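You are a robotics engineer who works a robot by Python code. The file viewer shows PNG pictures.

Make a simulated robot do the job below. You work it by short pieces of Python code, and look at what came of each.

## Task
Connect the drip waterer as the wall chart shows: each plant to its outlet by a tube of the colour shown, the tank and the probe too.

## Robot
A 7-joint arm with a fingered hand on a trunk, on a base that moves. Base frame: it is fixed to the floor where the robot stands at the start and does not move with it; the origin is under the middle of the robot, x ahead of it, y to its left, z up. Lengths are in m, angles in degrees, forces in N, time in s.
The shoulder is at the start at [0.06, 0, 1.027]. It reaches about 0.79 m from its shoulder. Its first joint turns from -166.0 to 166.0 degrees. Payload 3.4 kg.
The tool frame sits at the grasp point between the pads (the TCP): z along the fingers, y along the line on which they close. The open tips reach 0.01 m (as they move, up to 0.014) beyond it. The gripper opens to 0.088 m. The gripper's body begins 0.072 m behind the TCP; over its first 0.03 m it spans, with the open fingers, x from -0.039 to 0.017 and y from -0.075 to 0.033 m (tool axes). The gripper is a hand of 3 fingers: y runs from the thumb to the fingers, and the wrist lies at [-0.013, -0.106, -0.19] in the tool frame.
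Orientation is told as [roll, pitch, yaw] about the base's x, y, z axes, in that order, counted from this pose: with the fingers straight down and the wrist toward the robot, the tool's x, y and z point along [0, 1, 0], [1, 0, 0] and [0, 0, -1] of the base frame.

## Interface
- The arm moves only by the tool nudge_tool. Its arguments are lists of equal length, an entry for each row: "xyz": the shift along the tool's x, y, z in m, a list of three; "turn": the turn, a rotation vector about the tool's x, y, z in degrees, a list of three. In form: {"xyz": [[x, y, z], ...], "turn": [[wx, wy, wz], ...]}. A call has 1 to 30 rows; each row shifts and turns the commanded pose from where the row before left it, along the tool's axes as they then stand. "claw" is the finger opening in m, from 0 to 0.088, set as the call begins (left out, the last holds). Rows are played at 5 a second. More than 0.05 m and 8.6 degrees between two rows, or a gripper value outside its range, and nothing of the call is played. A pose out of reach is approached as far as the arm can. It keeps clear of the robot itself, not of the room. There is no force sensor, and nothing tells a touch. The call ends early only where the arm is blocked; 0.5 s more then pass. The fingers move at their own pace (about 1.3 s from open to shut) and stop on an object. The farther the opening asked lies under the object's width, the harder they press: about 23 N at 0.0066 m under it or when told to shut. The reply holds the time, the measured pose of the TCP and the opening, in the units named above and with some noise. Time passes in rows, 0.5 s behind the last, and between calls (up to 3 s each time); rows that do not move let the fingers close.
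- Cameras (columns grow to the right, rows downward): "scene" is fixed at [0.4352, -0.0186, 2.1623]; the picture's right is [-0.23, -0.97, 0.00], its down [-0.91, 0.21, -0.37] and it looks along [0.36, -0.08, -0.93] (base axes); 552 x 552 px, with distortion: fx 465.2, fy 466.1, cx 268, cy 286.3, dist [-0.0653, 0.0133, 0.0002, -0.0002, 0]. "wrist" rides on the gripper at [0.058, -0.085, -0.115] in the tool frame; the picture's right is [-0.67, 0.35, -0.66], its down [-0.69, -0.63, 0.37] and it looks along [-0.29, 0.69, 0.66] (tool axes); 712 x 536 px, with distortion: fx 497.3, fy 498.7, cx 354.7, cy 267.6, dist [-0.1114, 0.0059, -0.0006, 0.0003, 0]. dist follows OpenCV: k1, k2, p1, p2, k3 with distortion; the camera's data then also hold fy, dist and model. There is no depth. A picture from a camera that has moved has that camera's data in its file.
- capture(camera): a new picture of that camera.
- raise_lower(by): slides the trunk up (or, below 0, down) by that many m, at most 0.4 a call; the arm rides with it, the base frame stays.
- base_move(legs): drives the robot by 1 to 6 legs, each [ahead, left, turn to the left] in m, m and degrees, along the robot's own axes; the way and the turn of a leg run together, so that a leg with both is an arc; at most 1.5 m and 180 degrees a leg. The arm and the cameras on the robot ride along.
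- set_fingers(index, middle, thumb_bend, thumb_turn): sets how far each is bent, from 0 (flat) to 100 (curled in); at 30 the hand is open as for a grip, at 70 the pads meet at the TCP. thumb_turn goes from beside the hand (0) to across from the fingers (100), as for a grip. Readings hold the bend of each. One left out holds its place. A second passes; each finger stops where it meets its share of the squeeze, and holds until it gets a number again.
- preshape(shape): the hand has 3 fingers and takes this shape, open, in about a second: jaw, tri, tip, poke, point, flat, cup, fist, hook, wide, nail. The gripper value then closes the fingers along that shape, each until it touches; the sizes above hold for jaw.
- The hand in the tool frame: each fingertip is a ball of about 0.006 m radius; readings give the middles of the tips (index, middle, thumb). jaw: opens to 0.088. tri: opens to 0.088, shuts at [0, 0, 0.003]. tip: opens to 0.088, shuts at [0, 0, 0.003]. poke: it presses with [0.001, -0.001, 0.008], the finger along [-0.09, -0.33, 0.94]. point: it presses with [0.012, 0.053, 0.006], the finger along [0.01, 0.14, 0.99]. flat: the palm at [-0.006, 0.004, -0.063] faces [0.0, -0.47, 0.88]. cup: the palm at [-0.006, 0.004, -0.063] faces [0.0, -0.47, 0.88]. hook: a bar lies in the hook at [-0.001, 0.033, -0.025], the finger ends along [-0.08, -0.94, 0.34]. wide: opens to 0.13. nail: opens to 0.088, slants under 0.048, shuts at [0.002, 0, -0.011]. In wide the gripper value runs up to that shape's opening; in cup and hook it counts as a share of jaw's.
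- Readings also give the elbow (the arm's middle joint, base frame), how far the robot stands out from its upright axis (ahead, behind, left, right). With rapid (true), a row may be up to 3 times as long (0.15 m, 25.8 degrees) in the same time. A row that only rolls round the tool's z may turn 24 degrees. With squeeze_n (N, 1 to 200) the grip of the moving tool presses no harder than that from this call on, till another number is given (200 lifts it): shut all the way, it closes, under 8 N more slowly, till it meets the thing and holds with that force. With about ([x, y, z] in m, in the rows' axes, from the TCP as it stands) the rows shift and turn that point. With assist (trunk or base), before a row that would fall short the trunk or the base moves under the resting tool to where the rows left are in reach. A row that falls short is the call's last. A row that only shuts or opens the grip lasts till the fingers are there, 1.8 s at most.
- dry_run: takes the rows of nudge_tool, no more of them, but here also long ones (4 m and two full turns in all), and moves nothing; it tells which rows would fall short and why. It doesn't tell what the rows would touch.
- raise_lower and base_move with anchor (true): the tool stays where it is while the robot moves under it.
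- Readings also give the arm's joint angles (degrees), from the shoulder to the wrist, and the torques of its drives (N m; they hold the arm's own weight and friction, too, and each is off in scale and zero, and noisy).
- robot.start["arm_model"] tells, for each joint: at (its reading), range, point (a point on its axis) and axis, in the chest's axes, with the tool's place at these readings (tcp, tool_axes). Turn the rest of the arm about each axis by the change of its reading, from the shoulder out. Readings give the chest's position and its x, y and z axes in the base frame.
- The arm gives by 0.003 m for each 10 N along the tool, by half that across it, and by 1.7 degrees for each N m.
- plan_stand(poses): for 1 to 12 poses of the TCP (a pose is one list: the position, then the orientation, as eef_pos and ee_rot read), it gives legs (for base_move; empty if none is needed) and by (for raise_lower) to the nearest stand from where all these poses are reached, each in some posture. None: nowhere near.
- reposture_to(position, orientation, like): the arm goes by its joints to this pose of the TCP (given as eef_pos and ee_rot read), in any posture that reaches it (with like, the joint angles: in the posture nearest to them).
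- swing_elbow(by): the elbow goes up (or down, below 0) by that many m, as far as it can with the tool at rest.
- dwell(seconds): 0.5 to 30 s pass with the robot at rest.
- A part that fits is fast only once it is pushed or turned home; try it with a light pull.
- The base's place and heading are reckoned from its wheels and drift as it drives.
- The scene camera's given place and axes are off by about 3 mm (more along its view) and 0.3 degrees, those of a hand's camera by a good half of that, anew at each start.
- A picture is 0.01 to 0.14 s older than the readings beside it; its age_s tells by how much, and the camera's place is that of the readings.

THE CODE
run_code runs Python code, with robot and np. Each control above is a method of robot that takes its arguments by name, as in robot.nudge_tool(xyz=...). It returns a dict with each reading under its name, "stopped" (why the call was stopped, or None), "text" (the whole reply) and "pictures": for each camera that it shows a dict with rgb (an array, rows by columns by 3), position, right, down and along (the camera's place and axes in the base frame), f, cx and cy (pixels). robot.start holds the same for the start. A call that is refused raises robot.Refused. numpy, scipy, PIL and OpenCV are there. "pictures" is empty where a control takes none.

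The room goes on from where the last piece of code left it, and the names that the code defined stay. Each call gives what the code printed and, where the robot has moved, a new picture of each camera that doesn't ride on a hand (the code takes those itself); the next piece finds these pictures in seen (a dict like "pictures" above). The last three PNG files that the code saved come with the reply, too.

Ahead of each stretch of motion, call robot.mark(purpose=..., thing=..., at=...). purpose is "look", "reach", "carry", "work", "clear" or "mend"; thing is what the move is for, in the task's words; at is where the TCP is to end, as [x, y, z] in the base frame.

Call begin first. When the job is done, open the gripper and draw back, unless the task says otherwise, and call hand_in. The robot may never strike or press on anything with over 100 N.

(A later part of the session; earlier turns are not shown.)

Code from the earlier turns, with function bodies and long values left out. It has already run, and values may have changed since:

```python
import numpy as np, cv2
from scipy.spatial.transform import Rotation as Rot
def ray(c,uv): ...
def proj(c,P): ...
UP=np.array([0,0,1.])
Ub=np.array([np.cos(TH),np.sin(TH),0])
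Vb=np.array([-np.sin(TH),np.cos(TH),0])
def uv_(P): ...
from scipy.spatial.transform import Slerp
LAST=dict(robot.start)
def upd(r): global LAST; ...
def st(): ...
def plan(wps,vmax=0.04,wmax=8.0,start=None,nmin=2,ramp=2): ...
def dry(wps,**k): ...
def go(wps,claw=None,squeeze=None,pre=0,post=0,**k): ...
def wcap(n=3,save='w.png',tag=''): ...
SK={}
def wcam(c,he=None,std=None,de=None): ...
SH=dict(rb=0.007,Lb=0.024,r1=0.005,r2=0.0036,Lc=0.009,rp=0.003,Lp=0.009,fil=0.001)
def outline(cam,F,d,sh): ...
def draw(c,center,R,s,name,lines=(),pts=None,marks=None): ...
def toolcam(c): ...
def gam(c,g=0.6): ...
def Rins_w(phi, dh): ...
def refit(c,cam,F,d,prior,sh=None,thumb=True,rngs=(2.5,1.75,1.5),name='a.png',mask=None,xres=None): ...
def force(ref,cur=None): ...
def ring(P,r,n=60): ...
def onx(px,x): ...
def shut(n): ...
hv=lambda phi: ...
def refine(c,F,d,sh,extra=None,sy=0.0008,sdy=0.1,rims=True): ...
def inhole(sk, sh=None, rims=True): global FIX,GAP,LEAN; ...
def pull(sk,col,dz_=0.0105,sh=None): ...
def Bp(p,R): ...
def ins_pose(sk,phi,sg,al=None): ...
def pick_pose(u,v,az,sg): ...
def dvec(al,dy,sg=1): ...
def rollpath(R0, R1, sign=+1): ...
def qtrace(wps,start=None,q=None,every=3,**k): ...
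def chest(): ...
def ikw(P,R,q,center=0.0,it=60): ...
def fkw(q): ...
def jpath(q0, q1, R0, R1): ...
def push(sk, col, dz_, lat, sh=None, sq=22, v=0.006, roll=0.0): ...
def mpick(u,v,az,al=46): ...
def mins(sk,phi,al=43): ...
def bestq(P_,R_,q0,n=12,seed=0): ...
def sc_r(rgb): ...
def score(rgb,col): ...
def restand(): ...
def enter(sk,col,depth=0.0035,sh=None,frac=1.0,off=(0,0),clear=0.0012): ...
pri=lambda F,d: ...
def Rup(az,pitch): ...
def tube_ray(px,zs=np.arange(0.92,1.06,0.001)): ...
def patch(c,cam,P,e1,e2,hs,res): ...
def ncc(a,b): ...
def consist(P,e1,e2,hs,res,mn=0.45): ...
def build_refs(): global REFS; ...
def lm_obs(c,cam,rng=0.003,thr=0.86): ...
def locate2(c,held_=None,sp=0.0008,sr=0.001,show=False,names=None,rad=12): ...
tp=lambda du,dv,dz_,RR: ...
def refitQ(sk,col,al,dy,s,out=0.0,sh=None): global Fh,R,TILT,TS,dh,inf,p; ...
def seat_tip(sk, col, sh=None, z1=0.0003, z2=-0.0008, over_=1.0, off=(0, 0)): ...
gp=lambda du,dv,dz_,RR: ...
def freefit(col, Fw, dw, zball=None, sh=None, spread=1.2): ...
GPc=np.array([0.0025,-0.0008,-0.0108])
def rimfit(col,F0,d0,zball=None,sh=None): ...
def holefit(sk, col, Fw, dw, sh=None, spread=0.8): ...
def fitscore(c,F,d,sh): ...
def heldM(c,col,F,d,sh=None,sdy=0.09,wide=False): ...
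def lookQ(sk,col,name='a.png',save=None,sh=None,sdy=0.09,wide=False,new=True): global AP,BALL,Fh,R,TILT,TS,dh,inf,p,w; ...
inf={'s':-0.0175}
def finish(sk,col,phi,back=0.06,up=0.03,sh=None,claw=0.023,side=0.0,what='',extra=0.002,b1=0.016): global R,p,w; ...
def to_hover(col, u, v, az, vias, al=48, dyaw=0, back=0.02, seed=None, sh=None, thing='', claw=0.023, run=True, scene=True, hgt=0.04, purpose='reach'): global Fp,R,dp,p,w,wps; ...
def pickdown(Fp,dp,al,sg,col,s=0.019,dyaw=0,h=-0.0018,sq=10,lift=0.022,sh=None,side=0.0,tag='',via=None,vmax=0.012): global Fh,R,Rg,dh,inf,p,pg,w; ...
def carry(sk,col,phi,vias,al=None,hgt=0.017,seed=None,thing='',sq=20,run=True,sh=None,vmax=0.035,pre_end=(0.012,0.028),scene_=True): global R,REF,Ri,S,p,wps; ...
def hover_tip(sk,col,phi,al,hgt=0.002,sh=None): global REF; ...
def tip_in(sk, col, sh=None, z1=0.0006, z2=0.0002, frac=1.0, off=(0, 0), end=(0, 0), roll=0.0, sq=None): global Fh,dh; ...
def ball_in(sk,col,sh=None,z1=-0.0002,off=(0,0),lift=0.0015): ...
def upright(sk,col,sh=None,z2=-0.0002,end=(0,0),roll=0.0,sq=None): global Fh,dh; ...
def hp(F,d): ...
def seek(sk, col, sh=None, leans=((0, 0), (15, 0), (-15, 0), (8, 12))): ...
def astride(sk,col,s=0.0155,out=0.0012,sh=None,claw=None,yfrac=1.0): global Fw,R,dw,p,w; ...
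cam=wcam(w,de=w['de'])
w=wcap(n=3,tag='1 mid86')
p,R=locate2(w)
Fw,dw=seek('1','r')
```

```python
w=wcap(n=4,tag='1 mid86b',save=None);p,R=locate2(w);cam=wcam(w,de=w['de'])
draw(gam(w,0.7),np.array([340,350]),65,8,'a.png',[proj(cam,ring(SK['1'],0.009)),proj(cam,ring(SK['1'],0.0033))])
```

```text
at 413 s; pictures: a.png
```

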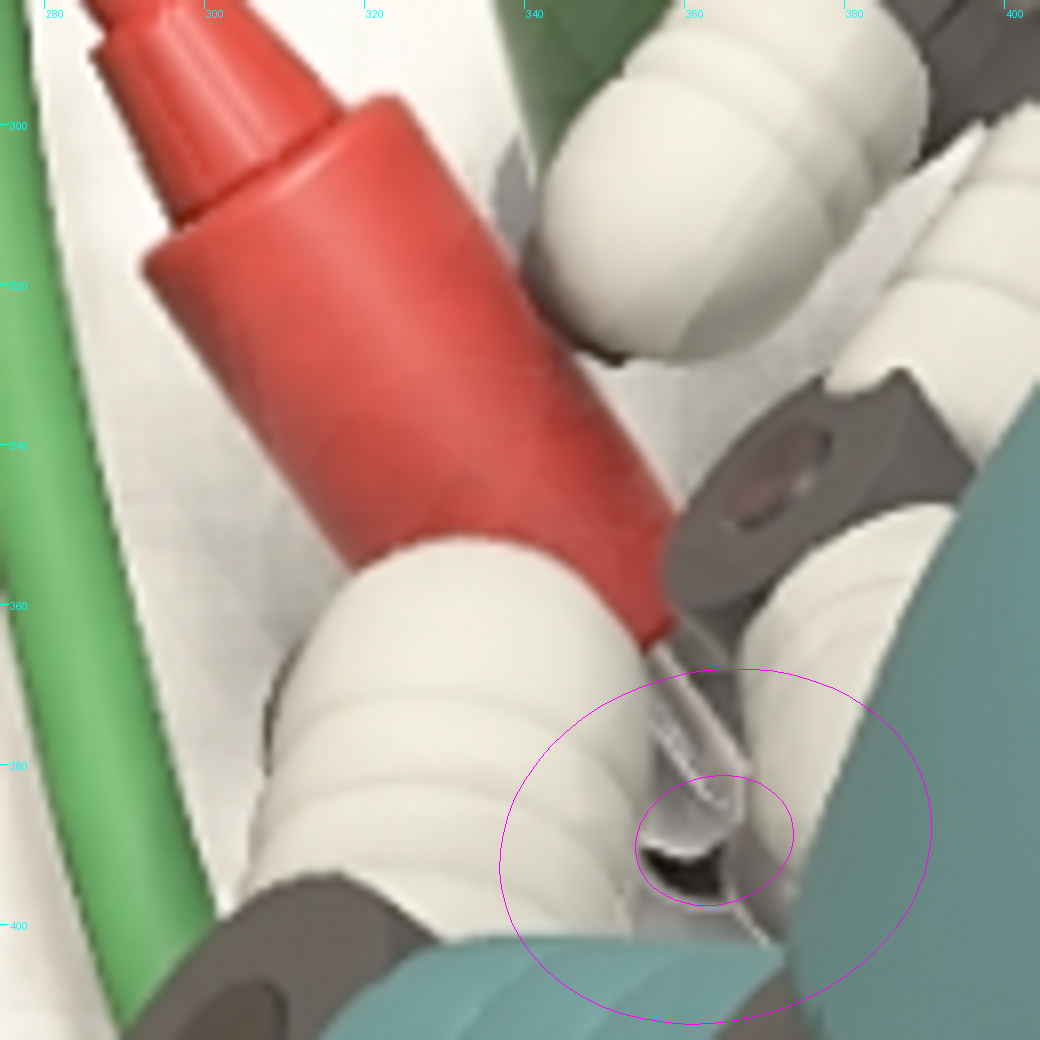

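```python
o=cam['position']
def at(px,dist): return o+ray(cam,np.array([px],float))[0]/np.linalg.norm(ray(cam,np.array([px],float))[0])*dist
print('hole dist',np.linalg.norm(SK['1']-o))
def report(Fw,dw):
    F1=R.T@(Fw-p);d1=R.T@dw;s_=(GPc-F1)@d1;e=F1+d1*s_-GPc;n=np.array([d1[2],0,-d1[0]]);n/=np.linalg.norm(n)
    print('al %.1f dy %.2f s %.1f out %.1f y %.1f'%(np.degrees(np.arctan2(d1[2],-d1[0])),d1[1],s_*1e3,e@n*1e3,e[1]*1e3),'ball',(uv_(Fw+dw*0.0062-SK['1'])*1e3).round(1),'lean',(-np.degrees(uv_(dw)[:2])).round(1))
for zb in (0.001,0.002,0.003):
    r_=ray(cam,np.array([[360.,384.]]))[0];B=o+r_*((SK['1'][2]+zb-o[2])/r_[2]);D0=np.linalg.norm(B-o)
    r2=ray(cam,np.array([[308.5,307.]]))[0];r2/=np.linalg.norm(r2);Rr=o+r2*((B-o)@r2)
    d_=(B-Rr);print(np.linalg.norm(d_),(B-o)@r2);d_/=np.linalg.norm(d_)
    F1,d1,i1=refit(w,cam,B-d_*0.0062,d_,lambda F,d:np.array([((F+d*0.0062)[2]-SK['1'][2]-zb)/0.001]),rngs=(3,2,1.5));report(F1,d1);print(i1['n'],i1['med'],i1['sd'])
    if zb==0.002: Fw,dw=F1,d1
draw(gam(w,0.7),np.array([335,340]),75,6,'a.png',list(outline(cam,Fw,dw,SH))+[proj(cam,ring(SK['1'],0.0033))])
```

```text
hole dist 0.16799874417641
0.030669070735260113 0.16550463820246877
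al -2.4 dy -0.31 s -9.7 out 15.7 y 9.7 ball [ 1.5 -3.4  0.1] lean [ 23.9 -29.8]
69 0.1 [0.17 0.47 0.45 0.47 2.49]
0.030435273418815918 0.1642429586229073
al -5.3 dy -0.34 s -8.6 out 15.4 y 8.9 ball [ 1.2 -2.2  1.2] lean [ 24.5 -32.4]
67 0.15 [0.21 0.53 0.47 0.49 2.58]
0.030201476102371713 0.16298127904334583
al -7.1 dy -0.37 s -7.9 out 15.1 y 8.3 ball [ 1.1 -1.3  1.9] lean [ 24.7 -34.2]
64 0.15 [0.23 0.58 0.5  0.46 2.55]
at 413 s; pictures: a.png
```

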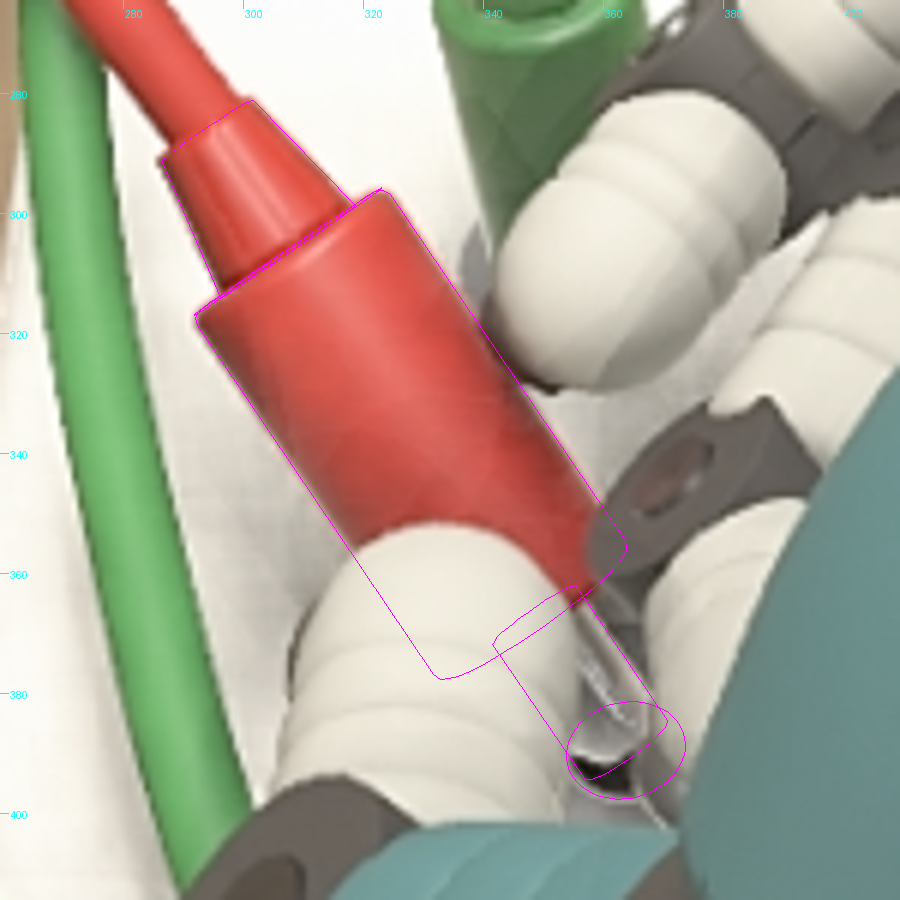

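```python
zb=0.0023
F1,d1,i1=refit(w,cam,Fw,dw,lambda F,d:np.array([((F+d*0.0062)[2]-SK['1'][2]-zb)/0.0003]),rngs=(2,1.5),name=None);report(F1,d1);Fw,dw=F1,d1
print('dw',uv_(dw),'az',np.degrees(np.arctan2(-dw@Vb,-dw@Ub)),'tilt',np.degrees(np.arccos(-dw[2])))
Rn=Rins_w(-44,dvec(41,0,-1));d1=Rn.T@dw;n=np.array([d1[2],0,-d1[0]]);n/=np.linalg.norm(n)
pn=Fw-dw*0.0165-Rn@(GPc+n*0.0005);print('d tool',d1,'pn',uv_(pn),'now',uv_(p))
wps=[(p+(pn-p)*0.35+R[:,1]*0.003,Slerp([0,1],Rot.from_matrix([R,Rn]))(0.55).as_matrix()),(pn,Rn)]
dry(wps,start=(p,R),vmax=0.005,wmax=4);qtrace(wps,start=(p,R),vmax=0.005,wmax=4,every=2)
x,t,poses=plan(wps,start=(p,R),vmax=0.005,wmax=4)
for pp,RR in poses:
    out=[]
    for tip in ([0.0026,0.0155,-0.01],[0.002,-0.0168,-0.012],[-0.007,0.006,-0.022]):
        P=pp+RR@np.array(tip);e=P-Fw;out.append(np.linalg.norm(e-dw*(e@dw))*1e3)
    P=pp+RR@np.array([0.0026,0.0155,-0.01]);print(np.round(out,1),'idx to plug 2 %.1f'%(np.linalg.norm((P-SK['2'])[:2])*1e3),'z %.1f'%((P-SK['2'])[2]*1e3),'palm',uv_(pp+RR@[-0.039,-0.06,-0.085]))
```

```text
al -6.9 dy -0.37 s -8.0 out 14.6 y 8.0 ball [ 1.1 -0.9  2.2] lean [ 24.5 -34.1]
dw [-0.428   0.5944 -0.6808] az -54.24453409956739 tilt 47.09446503953164
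d tool [-0.9867 -0.1303 -0.0974] pn [ 0.9244 -0.1616  0.9292] now [ 0.9186 -0.1446  0.9359]
7 rows: every row is in reach
fingertips at the last pose, as now bent (base frame): [[0.926, -0.014, 0.937], [0.925, 0.018, 0.94], [0.94, 0.01, 0.938]]
0 [ 0.919 -0.146  0.936] [-29  97 -91  65  51  40 121] 0.0 cam [ 0.903 -0.044  1.051]
2 [ 0.919 -0.151  0.934] [-23  98 -95  54  48  52 129] 0.1 cam [ 0.918 -0.05   1.051]
4 [ 0.921 -0.157  0.932] [-11  97 -99  31  44  67 141] 0.0 cam [ 0.936 -0.06   1.05 ]
6 [ 0.924 -0.162  0.929] [   2   95 -101    7   43   78  150] 9.5 cam [ 0.948 -0.067  1.048]
[15.5 27.2 24.4] idx to plug 2 25.6 z 23.7 palm [ 0.8619 -0.0521  0.9549]
[15.8 25.3 23.7] idx to plug 2 24.0 z 23.3 palm [ 0.8672 -0.0517  0.9557]
[16.2 22.7 22.4] idx to plug 2 21.9 z 22.4 palm [ 0.8741 -0.0518  0.9563]
[16.7 19.9 20.8] idx to plug 2 19.6 z 21.4 palm [ 0.8815 -0.0524  0.9567]
[16.5 17.4 18. ] idx to plug 2 16.9 z 19.9 palm [ 0.8902 -0.0537  0.9565]
[16.2 16.1 15. ] idx to plug 2 14.7 z 18.4 palm [ 0.8978 -0.0552  0.9559]
[16.1 15.9 13.4] idx to plug 2 13.7 z 17.6 palm [ 0.9015 -0.0561  0.9555]
at 413 s; pictures: scene
```

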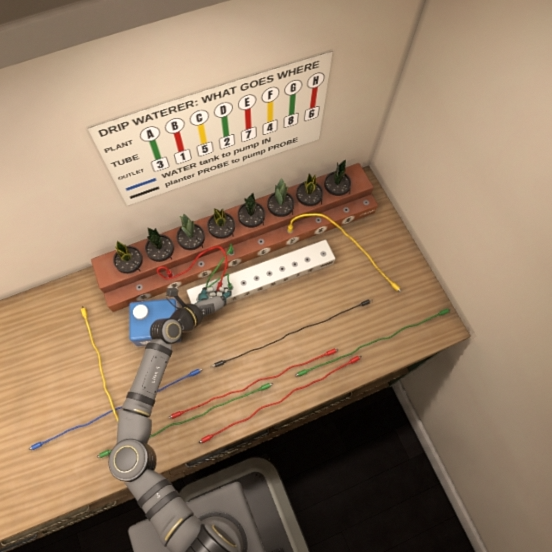

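```python
Rn=Rins_w(-37,dvec(38,0,-1));d1=Rn.T@dw;n=np.array([d1[2],0,-d1[0]]);n/=np.linalg.norm(n)
pn=Fw-dw*0.0165-Rn@(GPc+n*0.0005);print('d tool',d1,'pn',uv_(pn),'now',uv_(p))
wps=[(p+(pn-p)*0.35+R[:,1]*0.003,Slerp([0,1],Rot.from_matrix([R,Rn]))(0.55).as_matrix()),(pn,Rn)]
q=qtrace(wps,start=(p,R),vmax=0.005,wmax=4,every=9)
if q[3]>25:
    robot.mark(purpose='mend',thing='red tube plug at outlet 1',at=list(map(float,pn)))
    go(wps,start=(p,R),vmax=0.005,wmax=4,claw=0.018,pre=1);st()
    w=wcap(n=3,tag='1 astride fw');p,R=locate2(w);cam=wcam(w,de=w['de'])
    F1,d1,i1=refit(w,cam,Fw,dw,lambda F,d:np.array([((F+d*0.0062)[2]-SK['1'][2]-zb)/0.0007]),rngs=(4,3,2,1.5));report(F1,d1);print(i1['n'],i1['med'])
```

```text
d tool [-0.9672 -0.2171 -0.1321] pn [ 0.9253 -0.1613  0.9296] now [ 0.9186 -0.1446  0.9359]
0 [ 0.919 -0.146  0.936] [-29  98 -91  65  51  40 121] 0.0 cam [ 0.902 -0.045  1.05 ]
5 [ 0.925 -0.161  0.93 ] [-14  99 -98  38  45  61 139] 0.1 cam [ 0.933 -0.06   1.046]
t 415.3 uvz [ 0.924  -0.1618  0.9308] rpy [52.4, -0.4, -117.3] gap 0.0192 q [-13.8, 98.5, -98.3, 37.8, 44.4, 60.5, 139.0] elb [0.565 0.112 1.054]
   tips [[0.002, 0.0148, -0.0105], [-0.0085, -0.0029, -0.0409], [0.0023, -0.0161, -0.0113]] bend [72.0, 93.0, 50.0, 100.0] tq [2.33, -14.23, -4.32, 1.74, -0.62, -0.39, -0.03]
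al -14.6 dy -0.35 s -15.2 out 4.6 y 4.0 ball [ 1.1 -1.1  2.2] lean [ 21.7 -41.5]
60 0.16
at 416 s; pictures: scene, w.png, a.png
```

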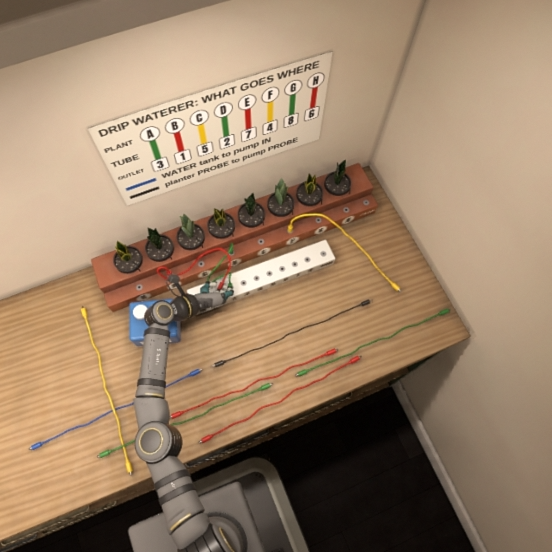

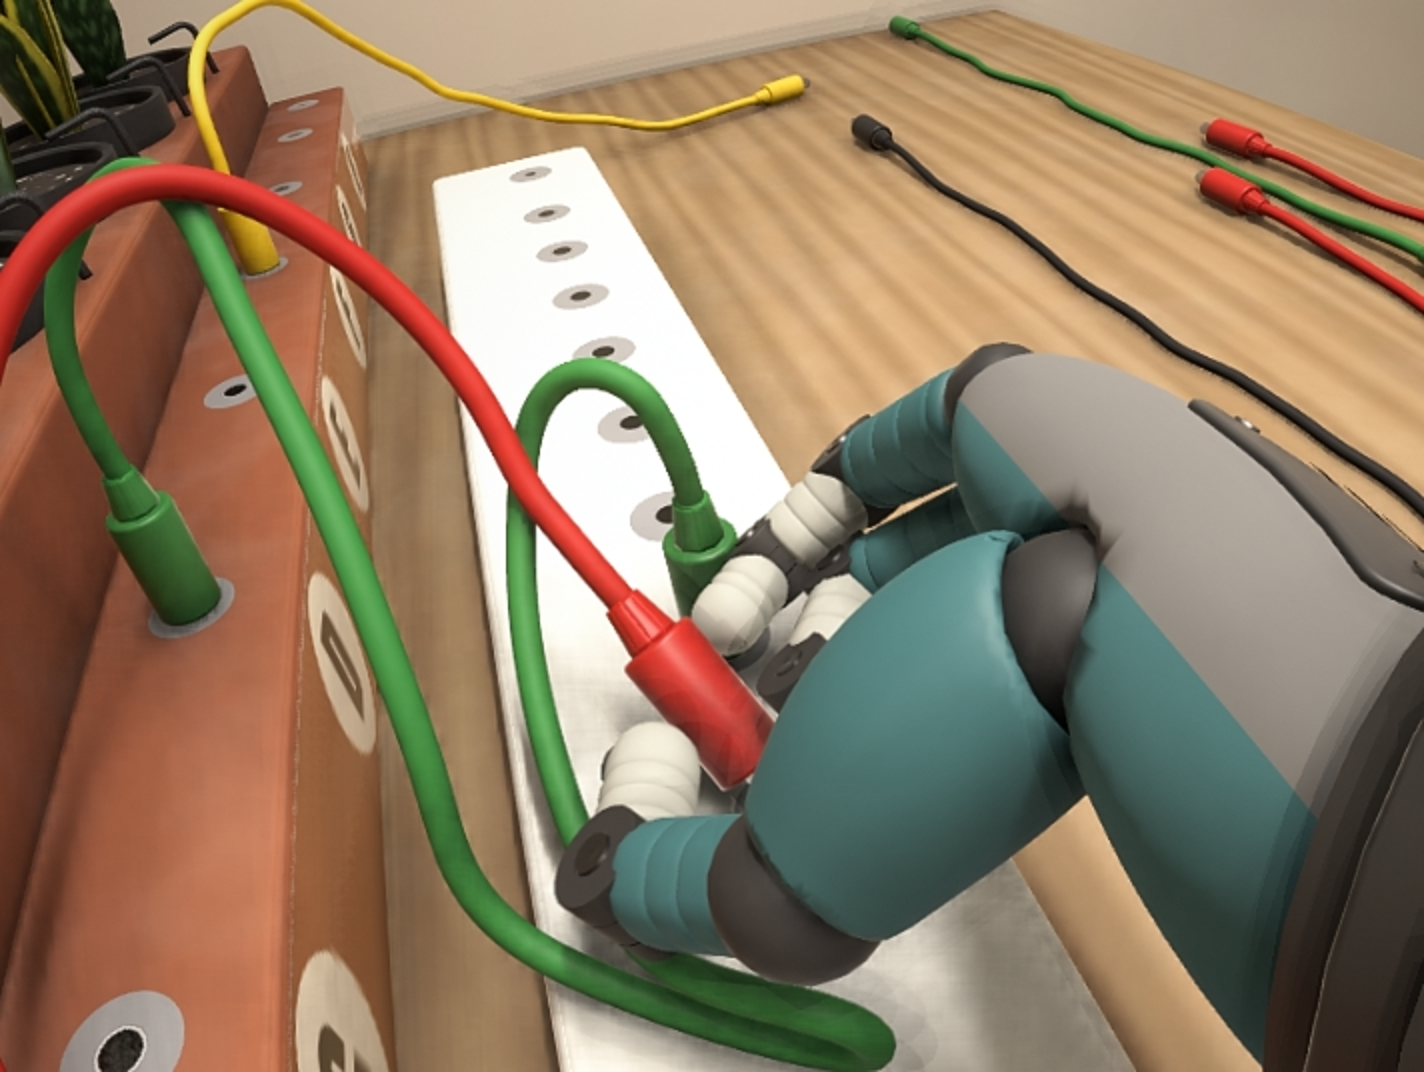

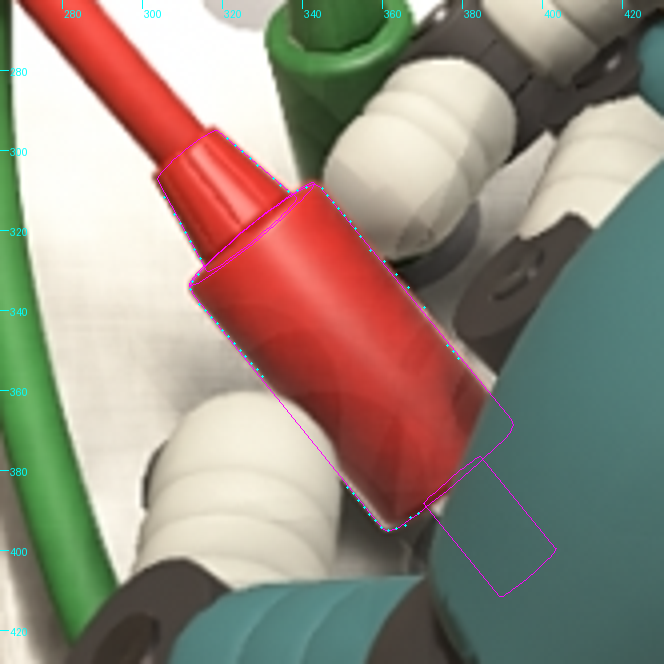

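```python
Fw,dw=F1,d1
def adv(s=0.0155,out=0.0003,y=0.0,zb=0.0023,sk='1'):
    global w,p,R,Fw,dw,cam
    d1=R.T@dw;n=np.array([d1[2],0,-d1[0]]);n/=np.linalg.norm(n);mv=R.T@(Fw-dw*s-p)-n*out-GPc;mv[1]=y;print('move',mv*1e3)
    go([(p+R@mv,R)],start=(p,R),vmax=0.004,post=1);st()
    w=wcap(n=3,tag='1 adv',save=None);p,R=locate2(w);cam=wcam(w,de=w['de'])
    Fw,dw,i1=refit(w,cam,Fw,dw,lambda F,d:np.array([((F+d*0.0062)[2]-SK[sk][2]-zb)/0.0007]),rngs=(4,3,2,1.5));report(Fw,dw);print(i1['n'],i1['med'])
ref0=dict(LAST);adv(y=0.0005);print(force(ref0))
```

```text
move [-2.298  0.5    3.821]
t 419.9 uvz [ 0.9262 -0.1634  0.9269] rpy [52.4, -0.5, -117.3] gap 0.0191 q [-13.0, 98.8, -98.4, 36.3, 44.2, 60.7, 139.7] elb [0.5648 0.1069 1.0497]
   tips [[0.002, 0.0148, -0.0105], [-0.0085, -0.0029, -0.0409], [0.0021, -0.0165, -0.0124]] bend [72.0, 93.0, 50.0, 100.0] tq [3.19, -12.69, -4.0, 1.69, -0.38, -0.59, -0.03]
al -14.3 dy -0.34 s -13.4 out 1.9 y 3.9 ball [ 1.1 -1.6  2. ] lean [ 22.2 -40.9]
71 0.17
[ 2.2 -2.3 -2.7]
at 420 s; pictures: scene, a.png
```

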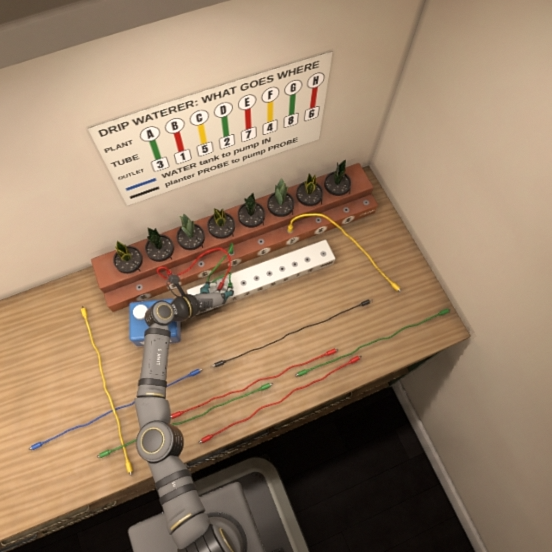

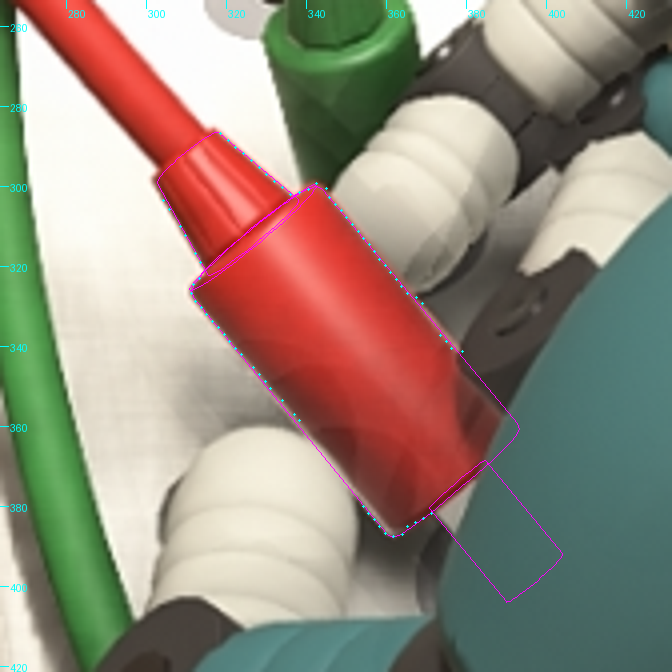

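```python
adv(s=0.0165,out=0.0005,y=0.0)
print('idx to 2',np.linalg.norm((p+R@np.array(LAST['fingertips'][0])-SK['2'])[:2]))
```

```text
move [1.1    0.     1.6922]
t 424.2 uvz [ 0.9266 -0.1642  0.9281] rpy [52.5, -0.2, -117.6] gap 0.0181 q [-11.4, 98.5, -98.7, 33.7, 43.9, 61.8, 140.9] elb [0.5645 0.1018 1.053 ]
   tips [[0.0022, 0.015, -0.0105], [-0.0085, -0.0029, -0.0409], [0.0017, -0.0151, -0.0125]] bend [72.0, 93.0, 50.0, 100.0] tq [3.84, -13.24, -3.73, 1.89, -0.47, -0.94, -0.03]
al -16.1 dy -0.33 s -14.7 out 1.8 y 3.8 ball [ 1.4 -1.9  2.1] lean [ 23.4 -41.2]
60 0.17
idx to 2 0.013921100686337467
at 425 s; pictures: scene, a.png
```

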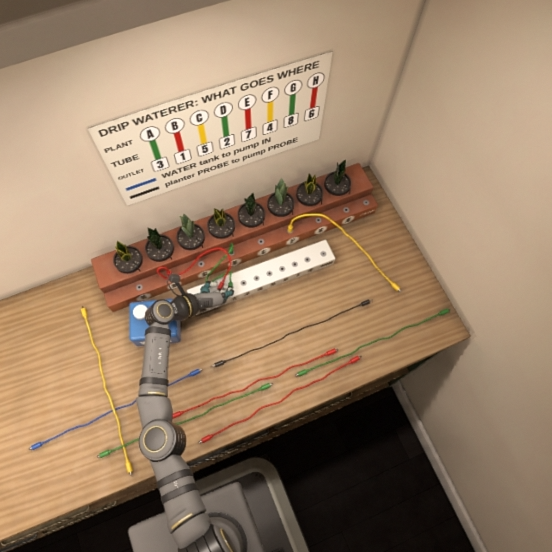

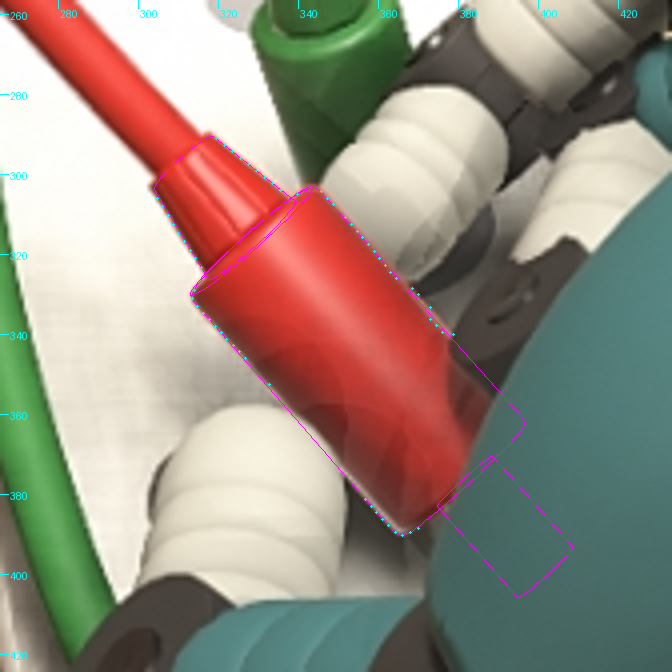

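```python
shut(7);st()
Fh,dh=R.T@(Fw-p),R.T@dw;G=Fh+dh*((GPc-Fh)@dh);B_=Fh+dh*0.0062;G[1]=-0.0005;dh=(B_-G)/np.linalg.norm(B_-G);Fh=B_-dh*0.0062
lookQ('1','r',sdy=0.15)
```

```text
t 427.8 uvz [ 0.9262 -0.1653  0.9268] rpy [52.4, -0.1, -117.6] gap 0.0113 q [-11.4, 98.6, -98.6, 33.8, 43.9, 61.8, 140.9] elb [0.5647 0.0991 1.0537]
   tips [[0.0023, 0.0105, -0.0109], [-0.0083, -0.0028, -0.0458], [0.0022, -0.012, -0.0125]] bend [74.0, 98.0, 50.0, 100.0] tq [1.62, -13.94, -4.03, 0.73, -0.31, -1.44, -0.09]
held al -14.1 dy -0.170 s -15.3 out 0.1 n 47 med 0.20 scores [35, 33, 30, 29, 8, -5] x idx 2.3 thumb 2.2
   sd [0.2 0.1 0.2] tip-sock [-1.9 -0.4  0.7] ball [-0.4 -2.1  2.5] tilt [-30.7  37.1] axis at pinch [ 10.5 -15.   15.6] t 427.8
at 428 s; pictures: scene, a.png
```

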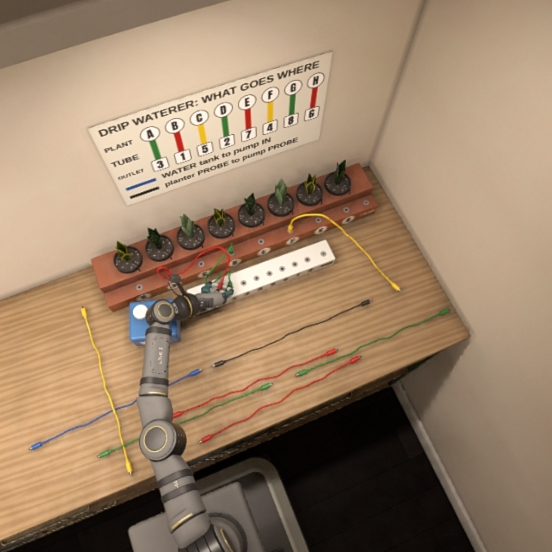

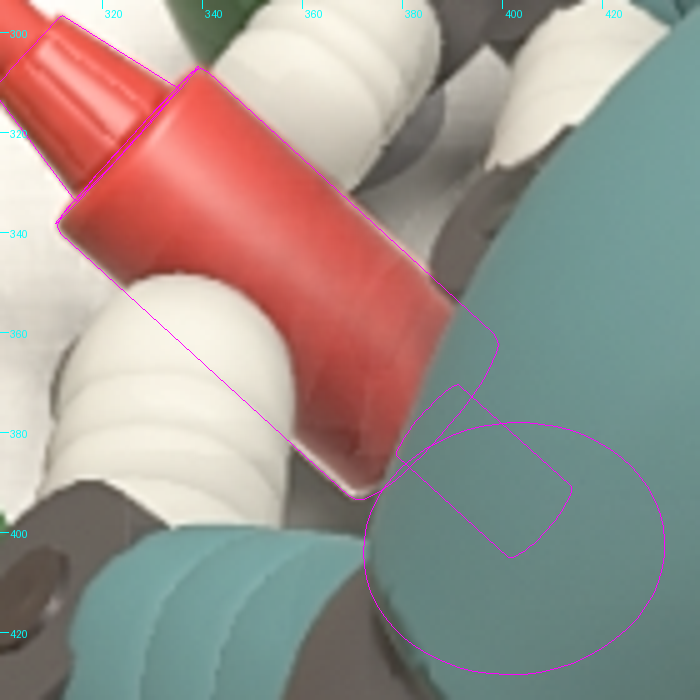

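```python
G=Fh+dh*inf['s'];Rn=Rins_w(-27,dvec(37,0,-1));pe=SK['1']+UP*0.0275-Rn@G
robot.mark(purpose='mend',thing='red tube plug at outlet 1',at=list(map(float,pe)))
go([(p+(pe-p)*[.3,.3,.6],R),(pe,Rn)],start=(p,R),vmax=0.007,wmax=4,squeeze=14,claw=0.0);st();lookQ('1','r',sdy=0.15)
r=upd(robot.set_fingers(middle=93));st();lookQ('1','r',sdy=0.15,save='w.png')
```

```text
t 429.6 uvz [ 0.9172 -0.1499  0.9384] rpy [52.6, -0.3, -107.1] gap 0.0079 q [-26.9, 96.4, -91.2, 62.5, 49.2, 42.6, 121.9] elb [0.5546 0.1683 1.0575]
   tips [[0.0036, 0.0093, -0.01], [-0.008, -0.002, -0.0496], [0.0028, -0.012, -0.0123]] bend [74.0, 100.0, 50.0, 100.0] tq [1.04, -12.43, -5.62, 0.9, -0.36, -0.17, -0.03]
held al -13.4 dy -0.162 s -16.0 out 0.9 n 57 med 0.15 scores [36, 34, 33, 32, 29, 3] x idx 3.6 thumb 2.8
   sd [0.2 0.1 0.2] tip-sock [-12.2  10.9  10.3] ball [-10.5   9.6  12.1] tilt [-37.7  29.2] axis at pinch [ 3.1 -1.3 25.9] t 429.6
t 430.5 uvz [ 0.9172 -0.1498  0.9382] rpy [52.4, -0.2, -107.1] gap 0.0057 q [-26.9, 96.4, -91.2, 62.4, 49.2, 42.7, 121.9] elb [0.5546 0.1683 1.0575]
   tips [[0.0036, 0.0093, -0.01], [-0.0071, -0.0059, -0.0447], [0.0028, -0.012, -0.0123]] bend [74.0, 97.0, 50.0, 100.0] tq [1.2, -12.14, -5.59, 0.89, -0.31, -0.19, -0.07]
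held al -13.6 dy -0.165 s -15.7 out 1.3 n 63 med 0.16 scores [41, 35, 33, 30, 28, 28] x idx 3.6 thumb 2.8
   sd [0.2 0.1 0.2] tip-sock [-12.1  10.7  10.2] ball [-10.4   9.3  11.9] tilt [-37.7  29.5] axis at pinch [ 3.  -1.5 25.5] t 430.5
at 431 s; pictures: scene, w.png, a.png
```

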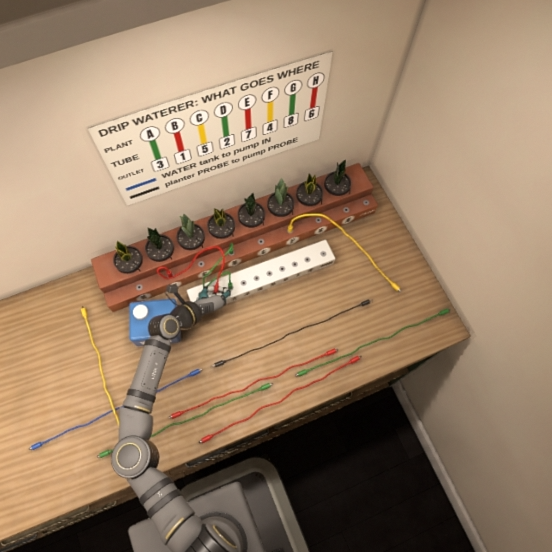

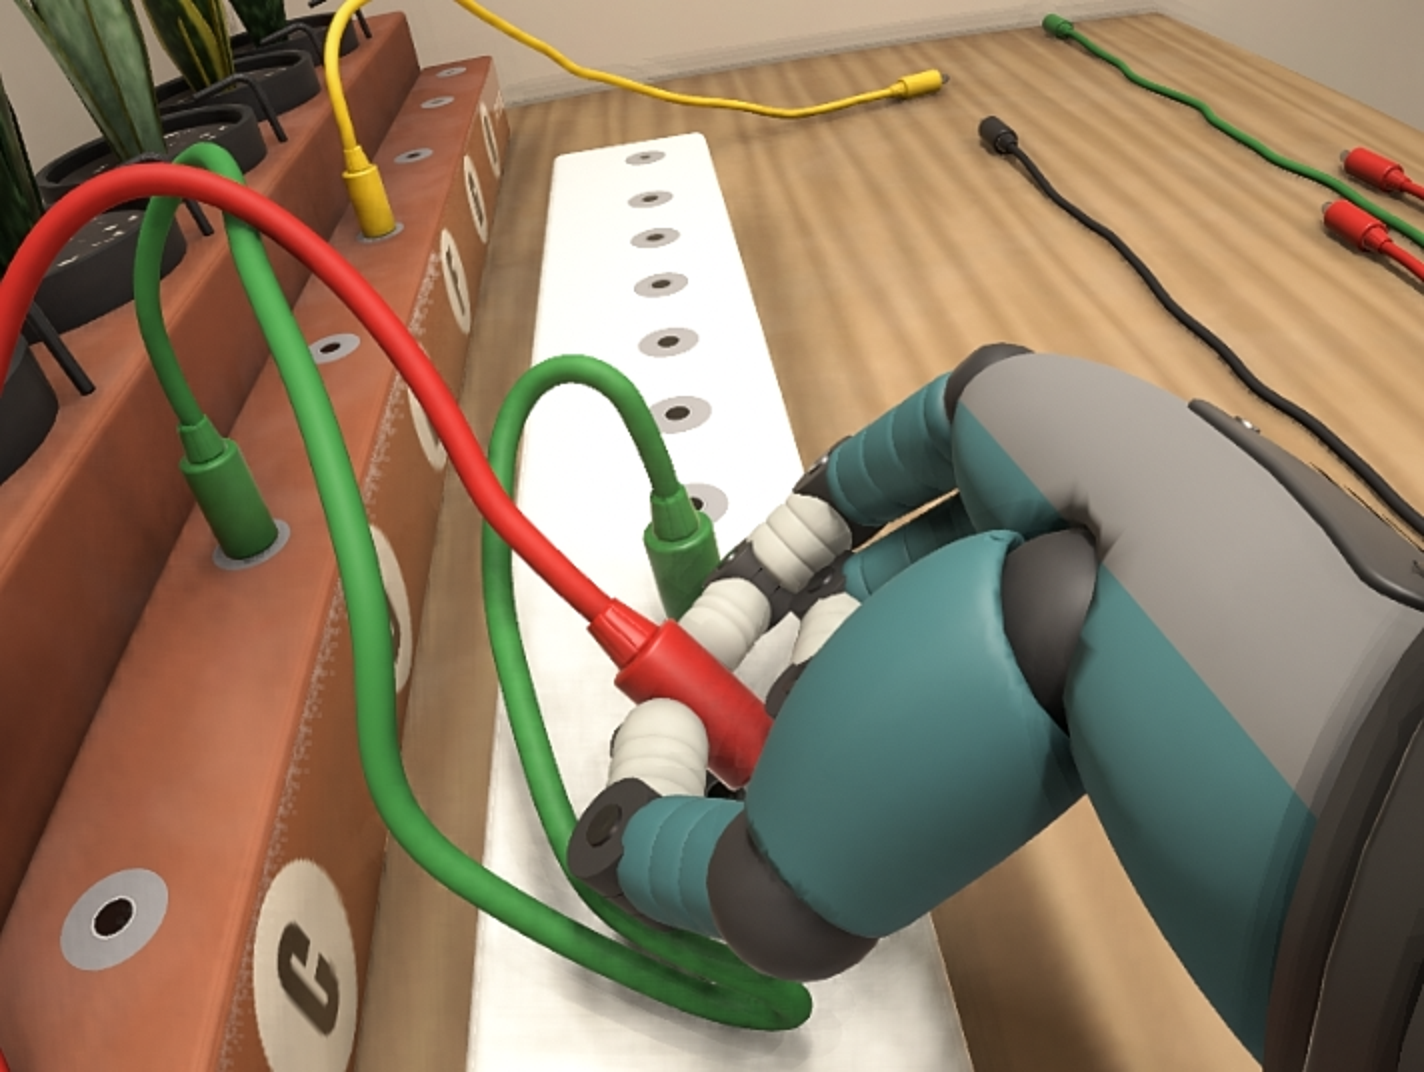

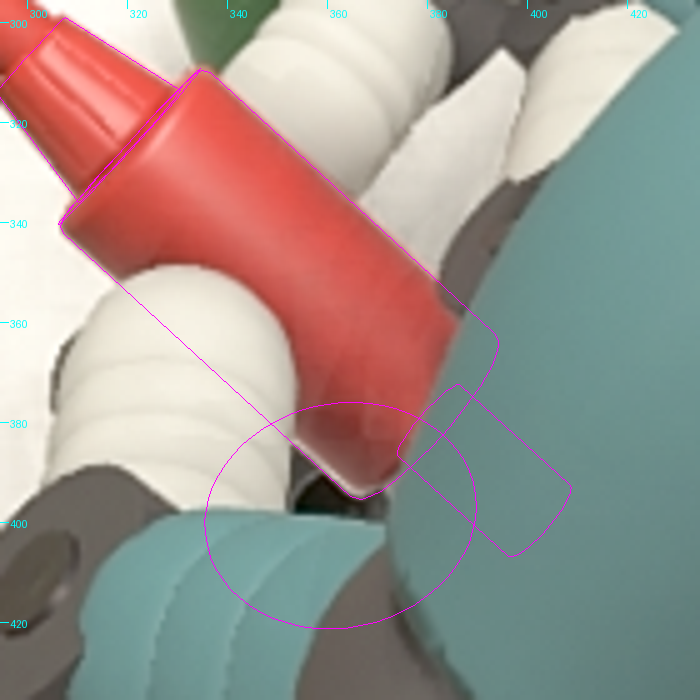

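```python
r=upd(robot.set_fingers(middle=88));st();lookQ('1','r',sdy=0.15,wide=True)
```

```text
t 431.4 uvz [ 0.9172 -0.1499  0.9382] rpy [52.4, -0.2, -107.1] gap 0.0057 q [-26.9, 96.4, -91.2, 62.4, 49.2, 42.7, 121.9] elb [0.5546 0.1683 1.0575]
   tips [[0.0036, 0.0093, -0.01], [-0.0073, -0.0078, -0.0378], [0.0028, -0.012, -0.0123]] bend [74.0, 93.0, 50.0, 100.0] tq [1.06, -12.34, -5.52, 0.81, -0.28, -0.24, -0.09]
held al -6.9 dy -0.114 s -15.8 out 1.2 n 57 med 0.17 scores [36, 35, 34, 33, 32, 31, 30, 29, 28] x idx 3.6 thumb 2.8
   sd [0.2 0.1 0.2] tip-sock [-11.    8.7   8.1] ball [-9.4  7.6 10.1] tilt [-34.8  24.5] axis at pinch [ 3.1 -1.5 25.7] t 431.4
at 431 s; pictures: scene, a.png
```

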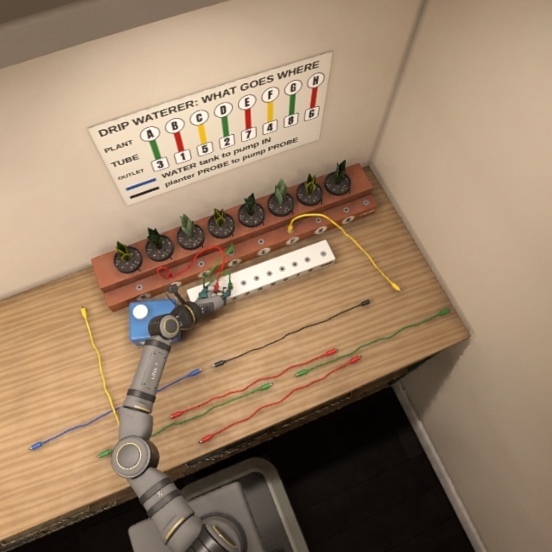

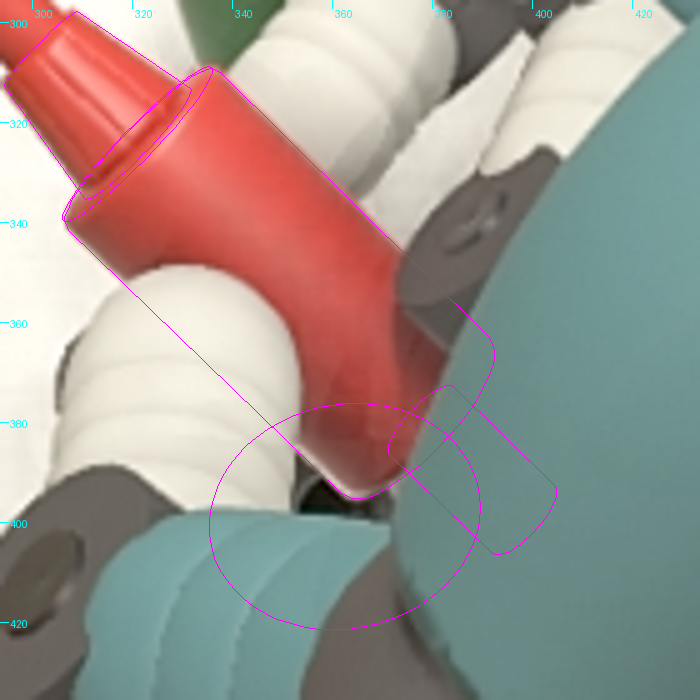

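```python
r=upd(robot.set_fingers(middle=82));st()
G=Fh+dh*inf['s'];dh=dvec(10,-0.05,-1);Fh=G-dh*inf['s'];lookQ('1','r',sdy=0.15,wide=True)
```

```text
t 432.9 uvz [ 0.9172 -0.1499  0.9381] rpy [52.4, -0.2, -107.1] gap 0.0066 q [-26.9, 96.4, -91.2, 62.4, 49.2, 42.7, 121.9] elb [0.5546 0.1683 1.0575]
   tips [[0.0029, 0.0078, -0.0107], [-0.0064, -0.0089, -0.0272], [0.0041, -0.0126, -0.0107]] bend [74.0, 86.0, 50.0, 100.0] tq [0.81, -12.28, -5.71, 0.92, -0.31, -0.32, -0.05]
held al 13.3 dy -0.117 s -15.9 out 1.3 n 48 med 0.15 scores [34, 33, 32, 32, 29, 29, 28, 5, 2] x idx 2.9 thumb 4.1
   sd [0.2 0.1 0.2] tip-sock [-3.3  6.4  3.4] ball [-2.4  5.6  6. ] tilt [-18.2  16.6] axis at pinch [ 4.5 -0.7 25.9] t 432.9
at 433 s; pictures: scene, a.png
```

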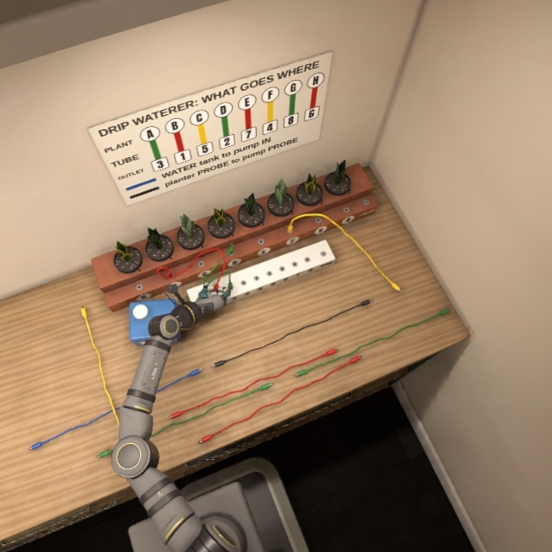

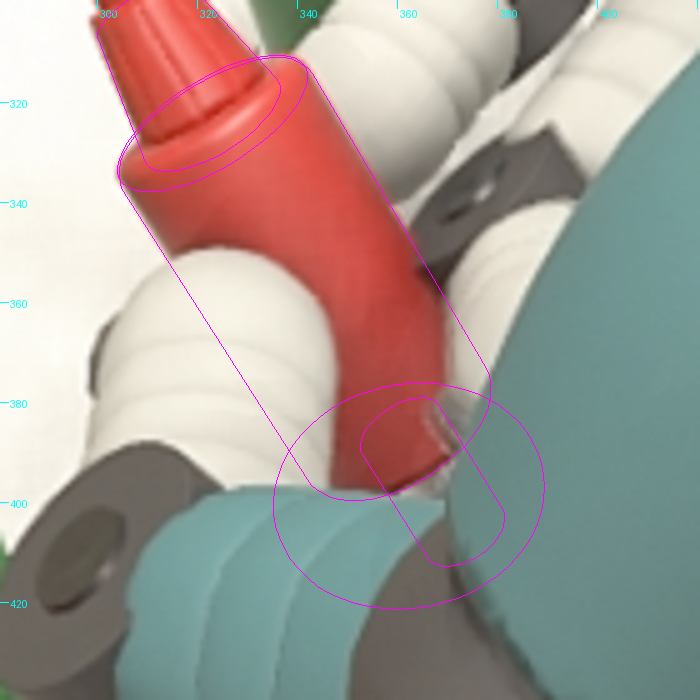

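```python
r=upd(robot.set_fingers(middle=79));st()
G=Fh+dh*inf['s'];dh=dvec(24,-0.1,-1);Fh=G-dh*inf['s'];lookQ('1','r',sdy=0.15,wide=True)
```

```text
t 433.9 uvz [ 0.9172 -0.1499  0.9382] rpy [52.4, -0.2, -107.1] gap 0.0065 q [-26.9, 96.4, -91.2, 62.4, 49.2, 42.7, 121.9] elb [0.5546 0.1683 1.0575]
   tips [[0.0038, 0.009, -0.0098], [-0.0073, -0.0049, -0.0156], [0.0023, -0.0122, -0.0108]] bend [74.0, 80.0, 50.0, 100.0] tq [1.02, -12.3, -5.63, 0.88, -0.31, -0.24, -0.08]
held al 18.3 dy -0.076 s -16.2 out 4.8 n 58 med 0.11 scores [52, 47, 43, 40, 37, 28, 26, 15, -11] x idx 3.8 thumb 2.3
   sd [0.2 0.1 0.2] tip-sock [0.6 2.5 0.7] ball [1.4 1.9 3.3] tilt [-15.1  12.4] axis at pinch [ 7.2 -2.9 24.4] t 433.9
at 434 s; pictures: scene, a.png
```

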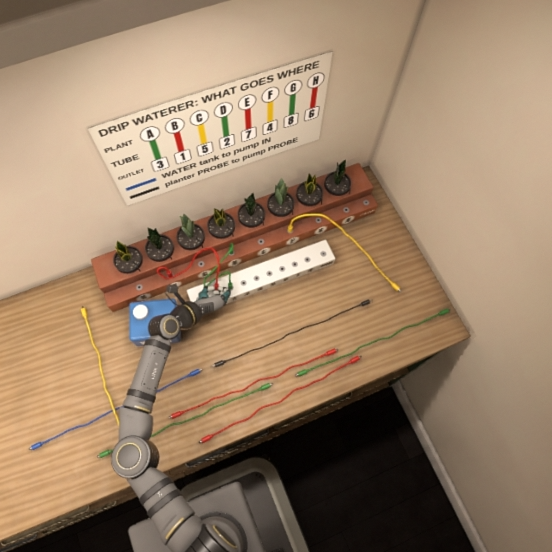

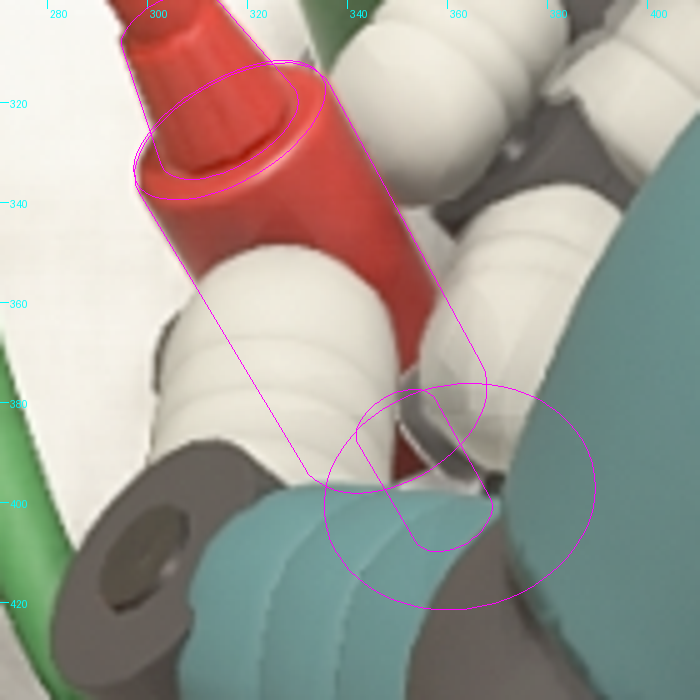

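```python
Cc=Fh+dh*0.0062;H=SK['1']
go([(H+UP*0.003-R@Cc,R),(H+UP*0.0002-R@Cc,R)],start=(p,R),vmax=0.005,claw=0.0,squeeze=9);st();lookQ('1','r',sdy=0.15,save='w.png')
```

```text
t 436.1 uvz [ 0.9156 -0.1523  0.9328] rpy [52.4, -0.2, -107.1] gap 0.0 q [-26.9, 96.7, -90.9, 62.7, 49.2, 42.2, 122.0] elb [0.5528 0.1673 1.0564]
   tips [[0.0024, 0.003, -0.0106], [-0.0063, -0.0036, -0.0432], [0.0024, -0.0053, -0.0111]] bend [76.0, 95.0, 57.0, 100.0] tq [0.65, -12.03, -5.59, 1.04, -0.27, -0.09, -0.06]
held al 24.9 dy 0.017 s -13.8 out 6.4 n 14 med 0.09 scores [2, 1, 1, 0, -2, -7] x idx 2.4 thumb 2.4
   sd [0.2 0.1 0.2] tip-sock [ 2.  -3.1 -0.8] ball [ 2.6 -3.4  2. ] tilt [-11.8   4.7] axis at pinch [ 6.6 -5.  21.4] t 436.1
at 436 s; pictures: scene, w.png, a.png
```

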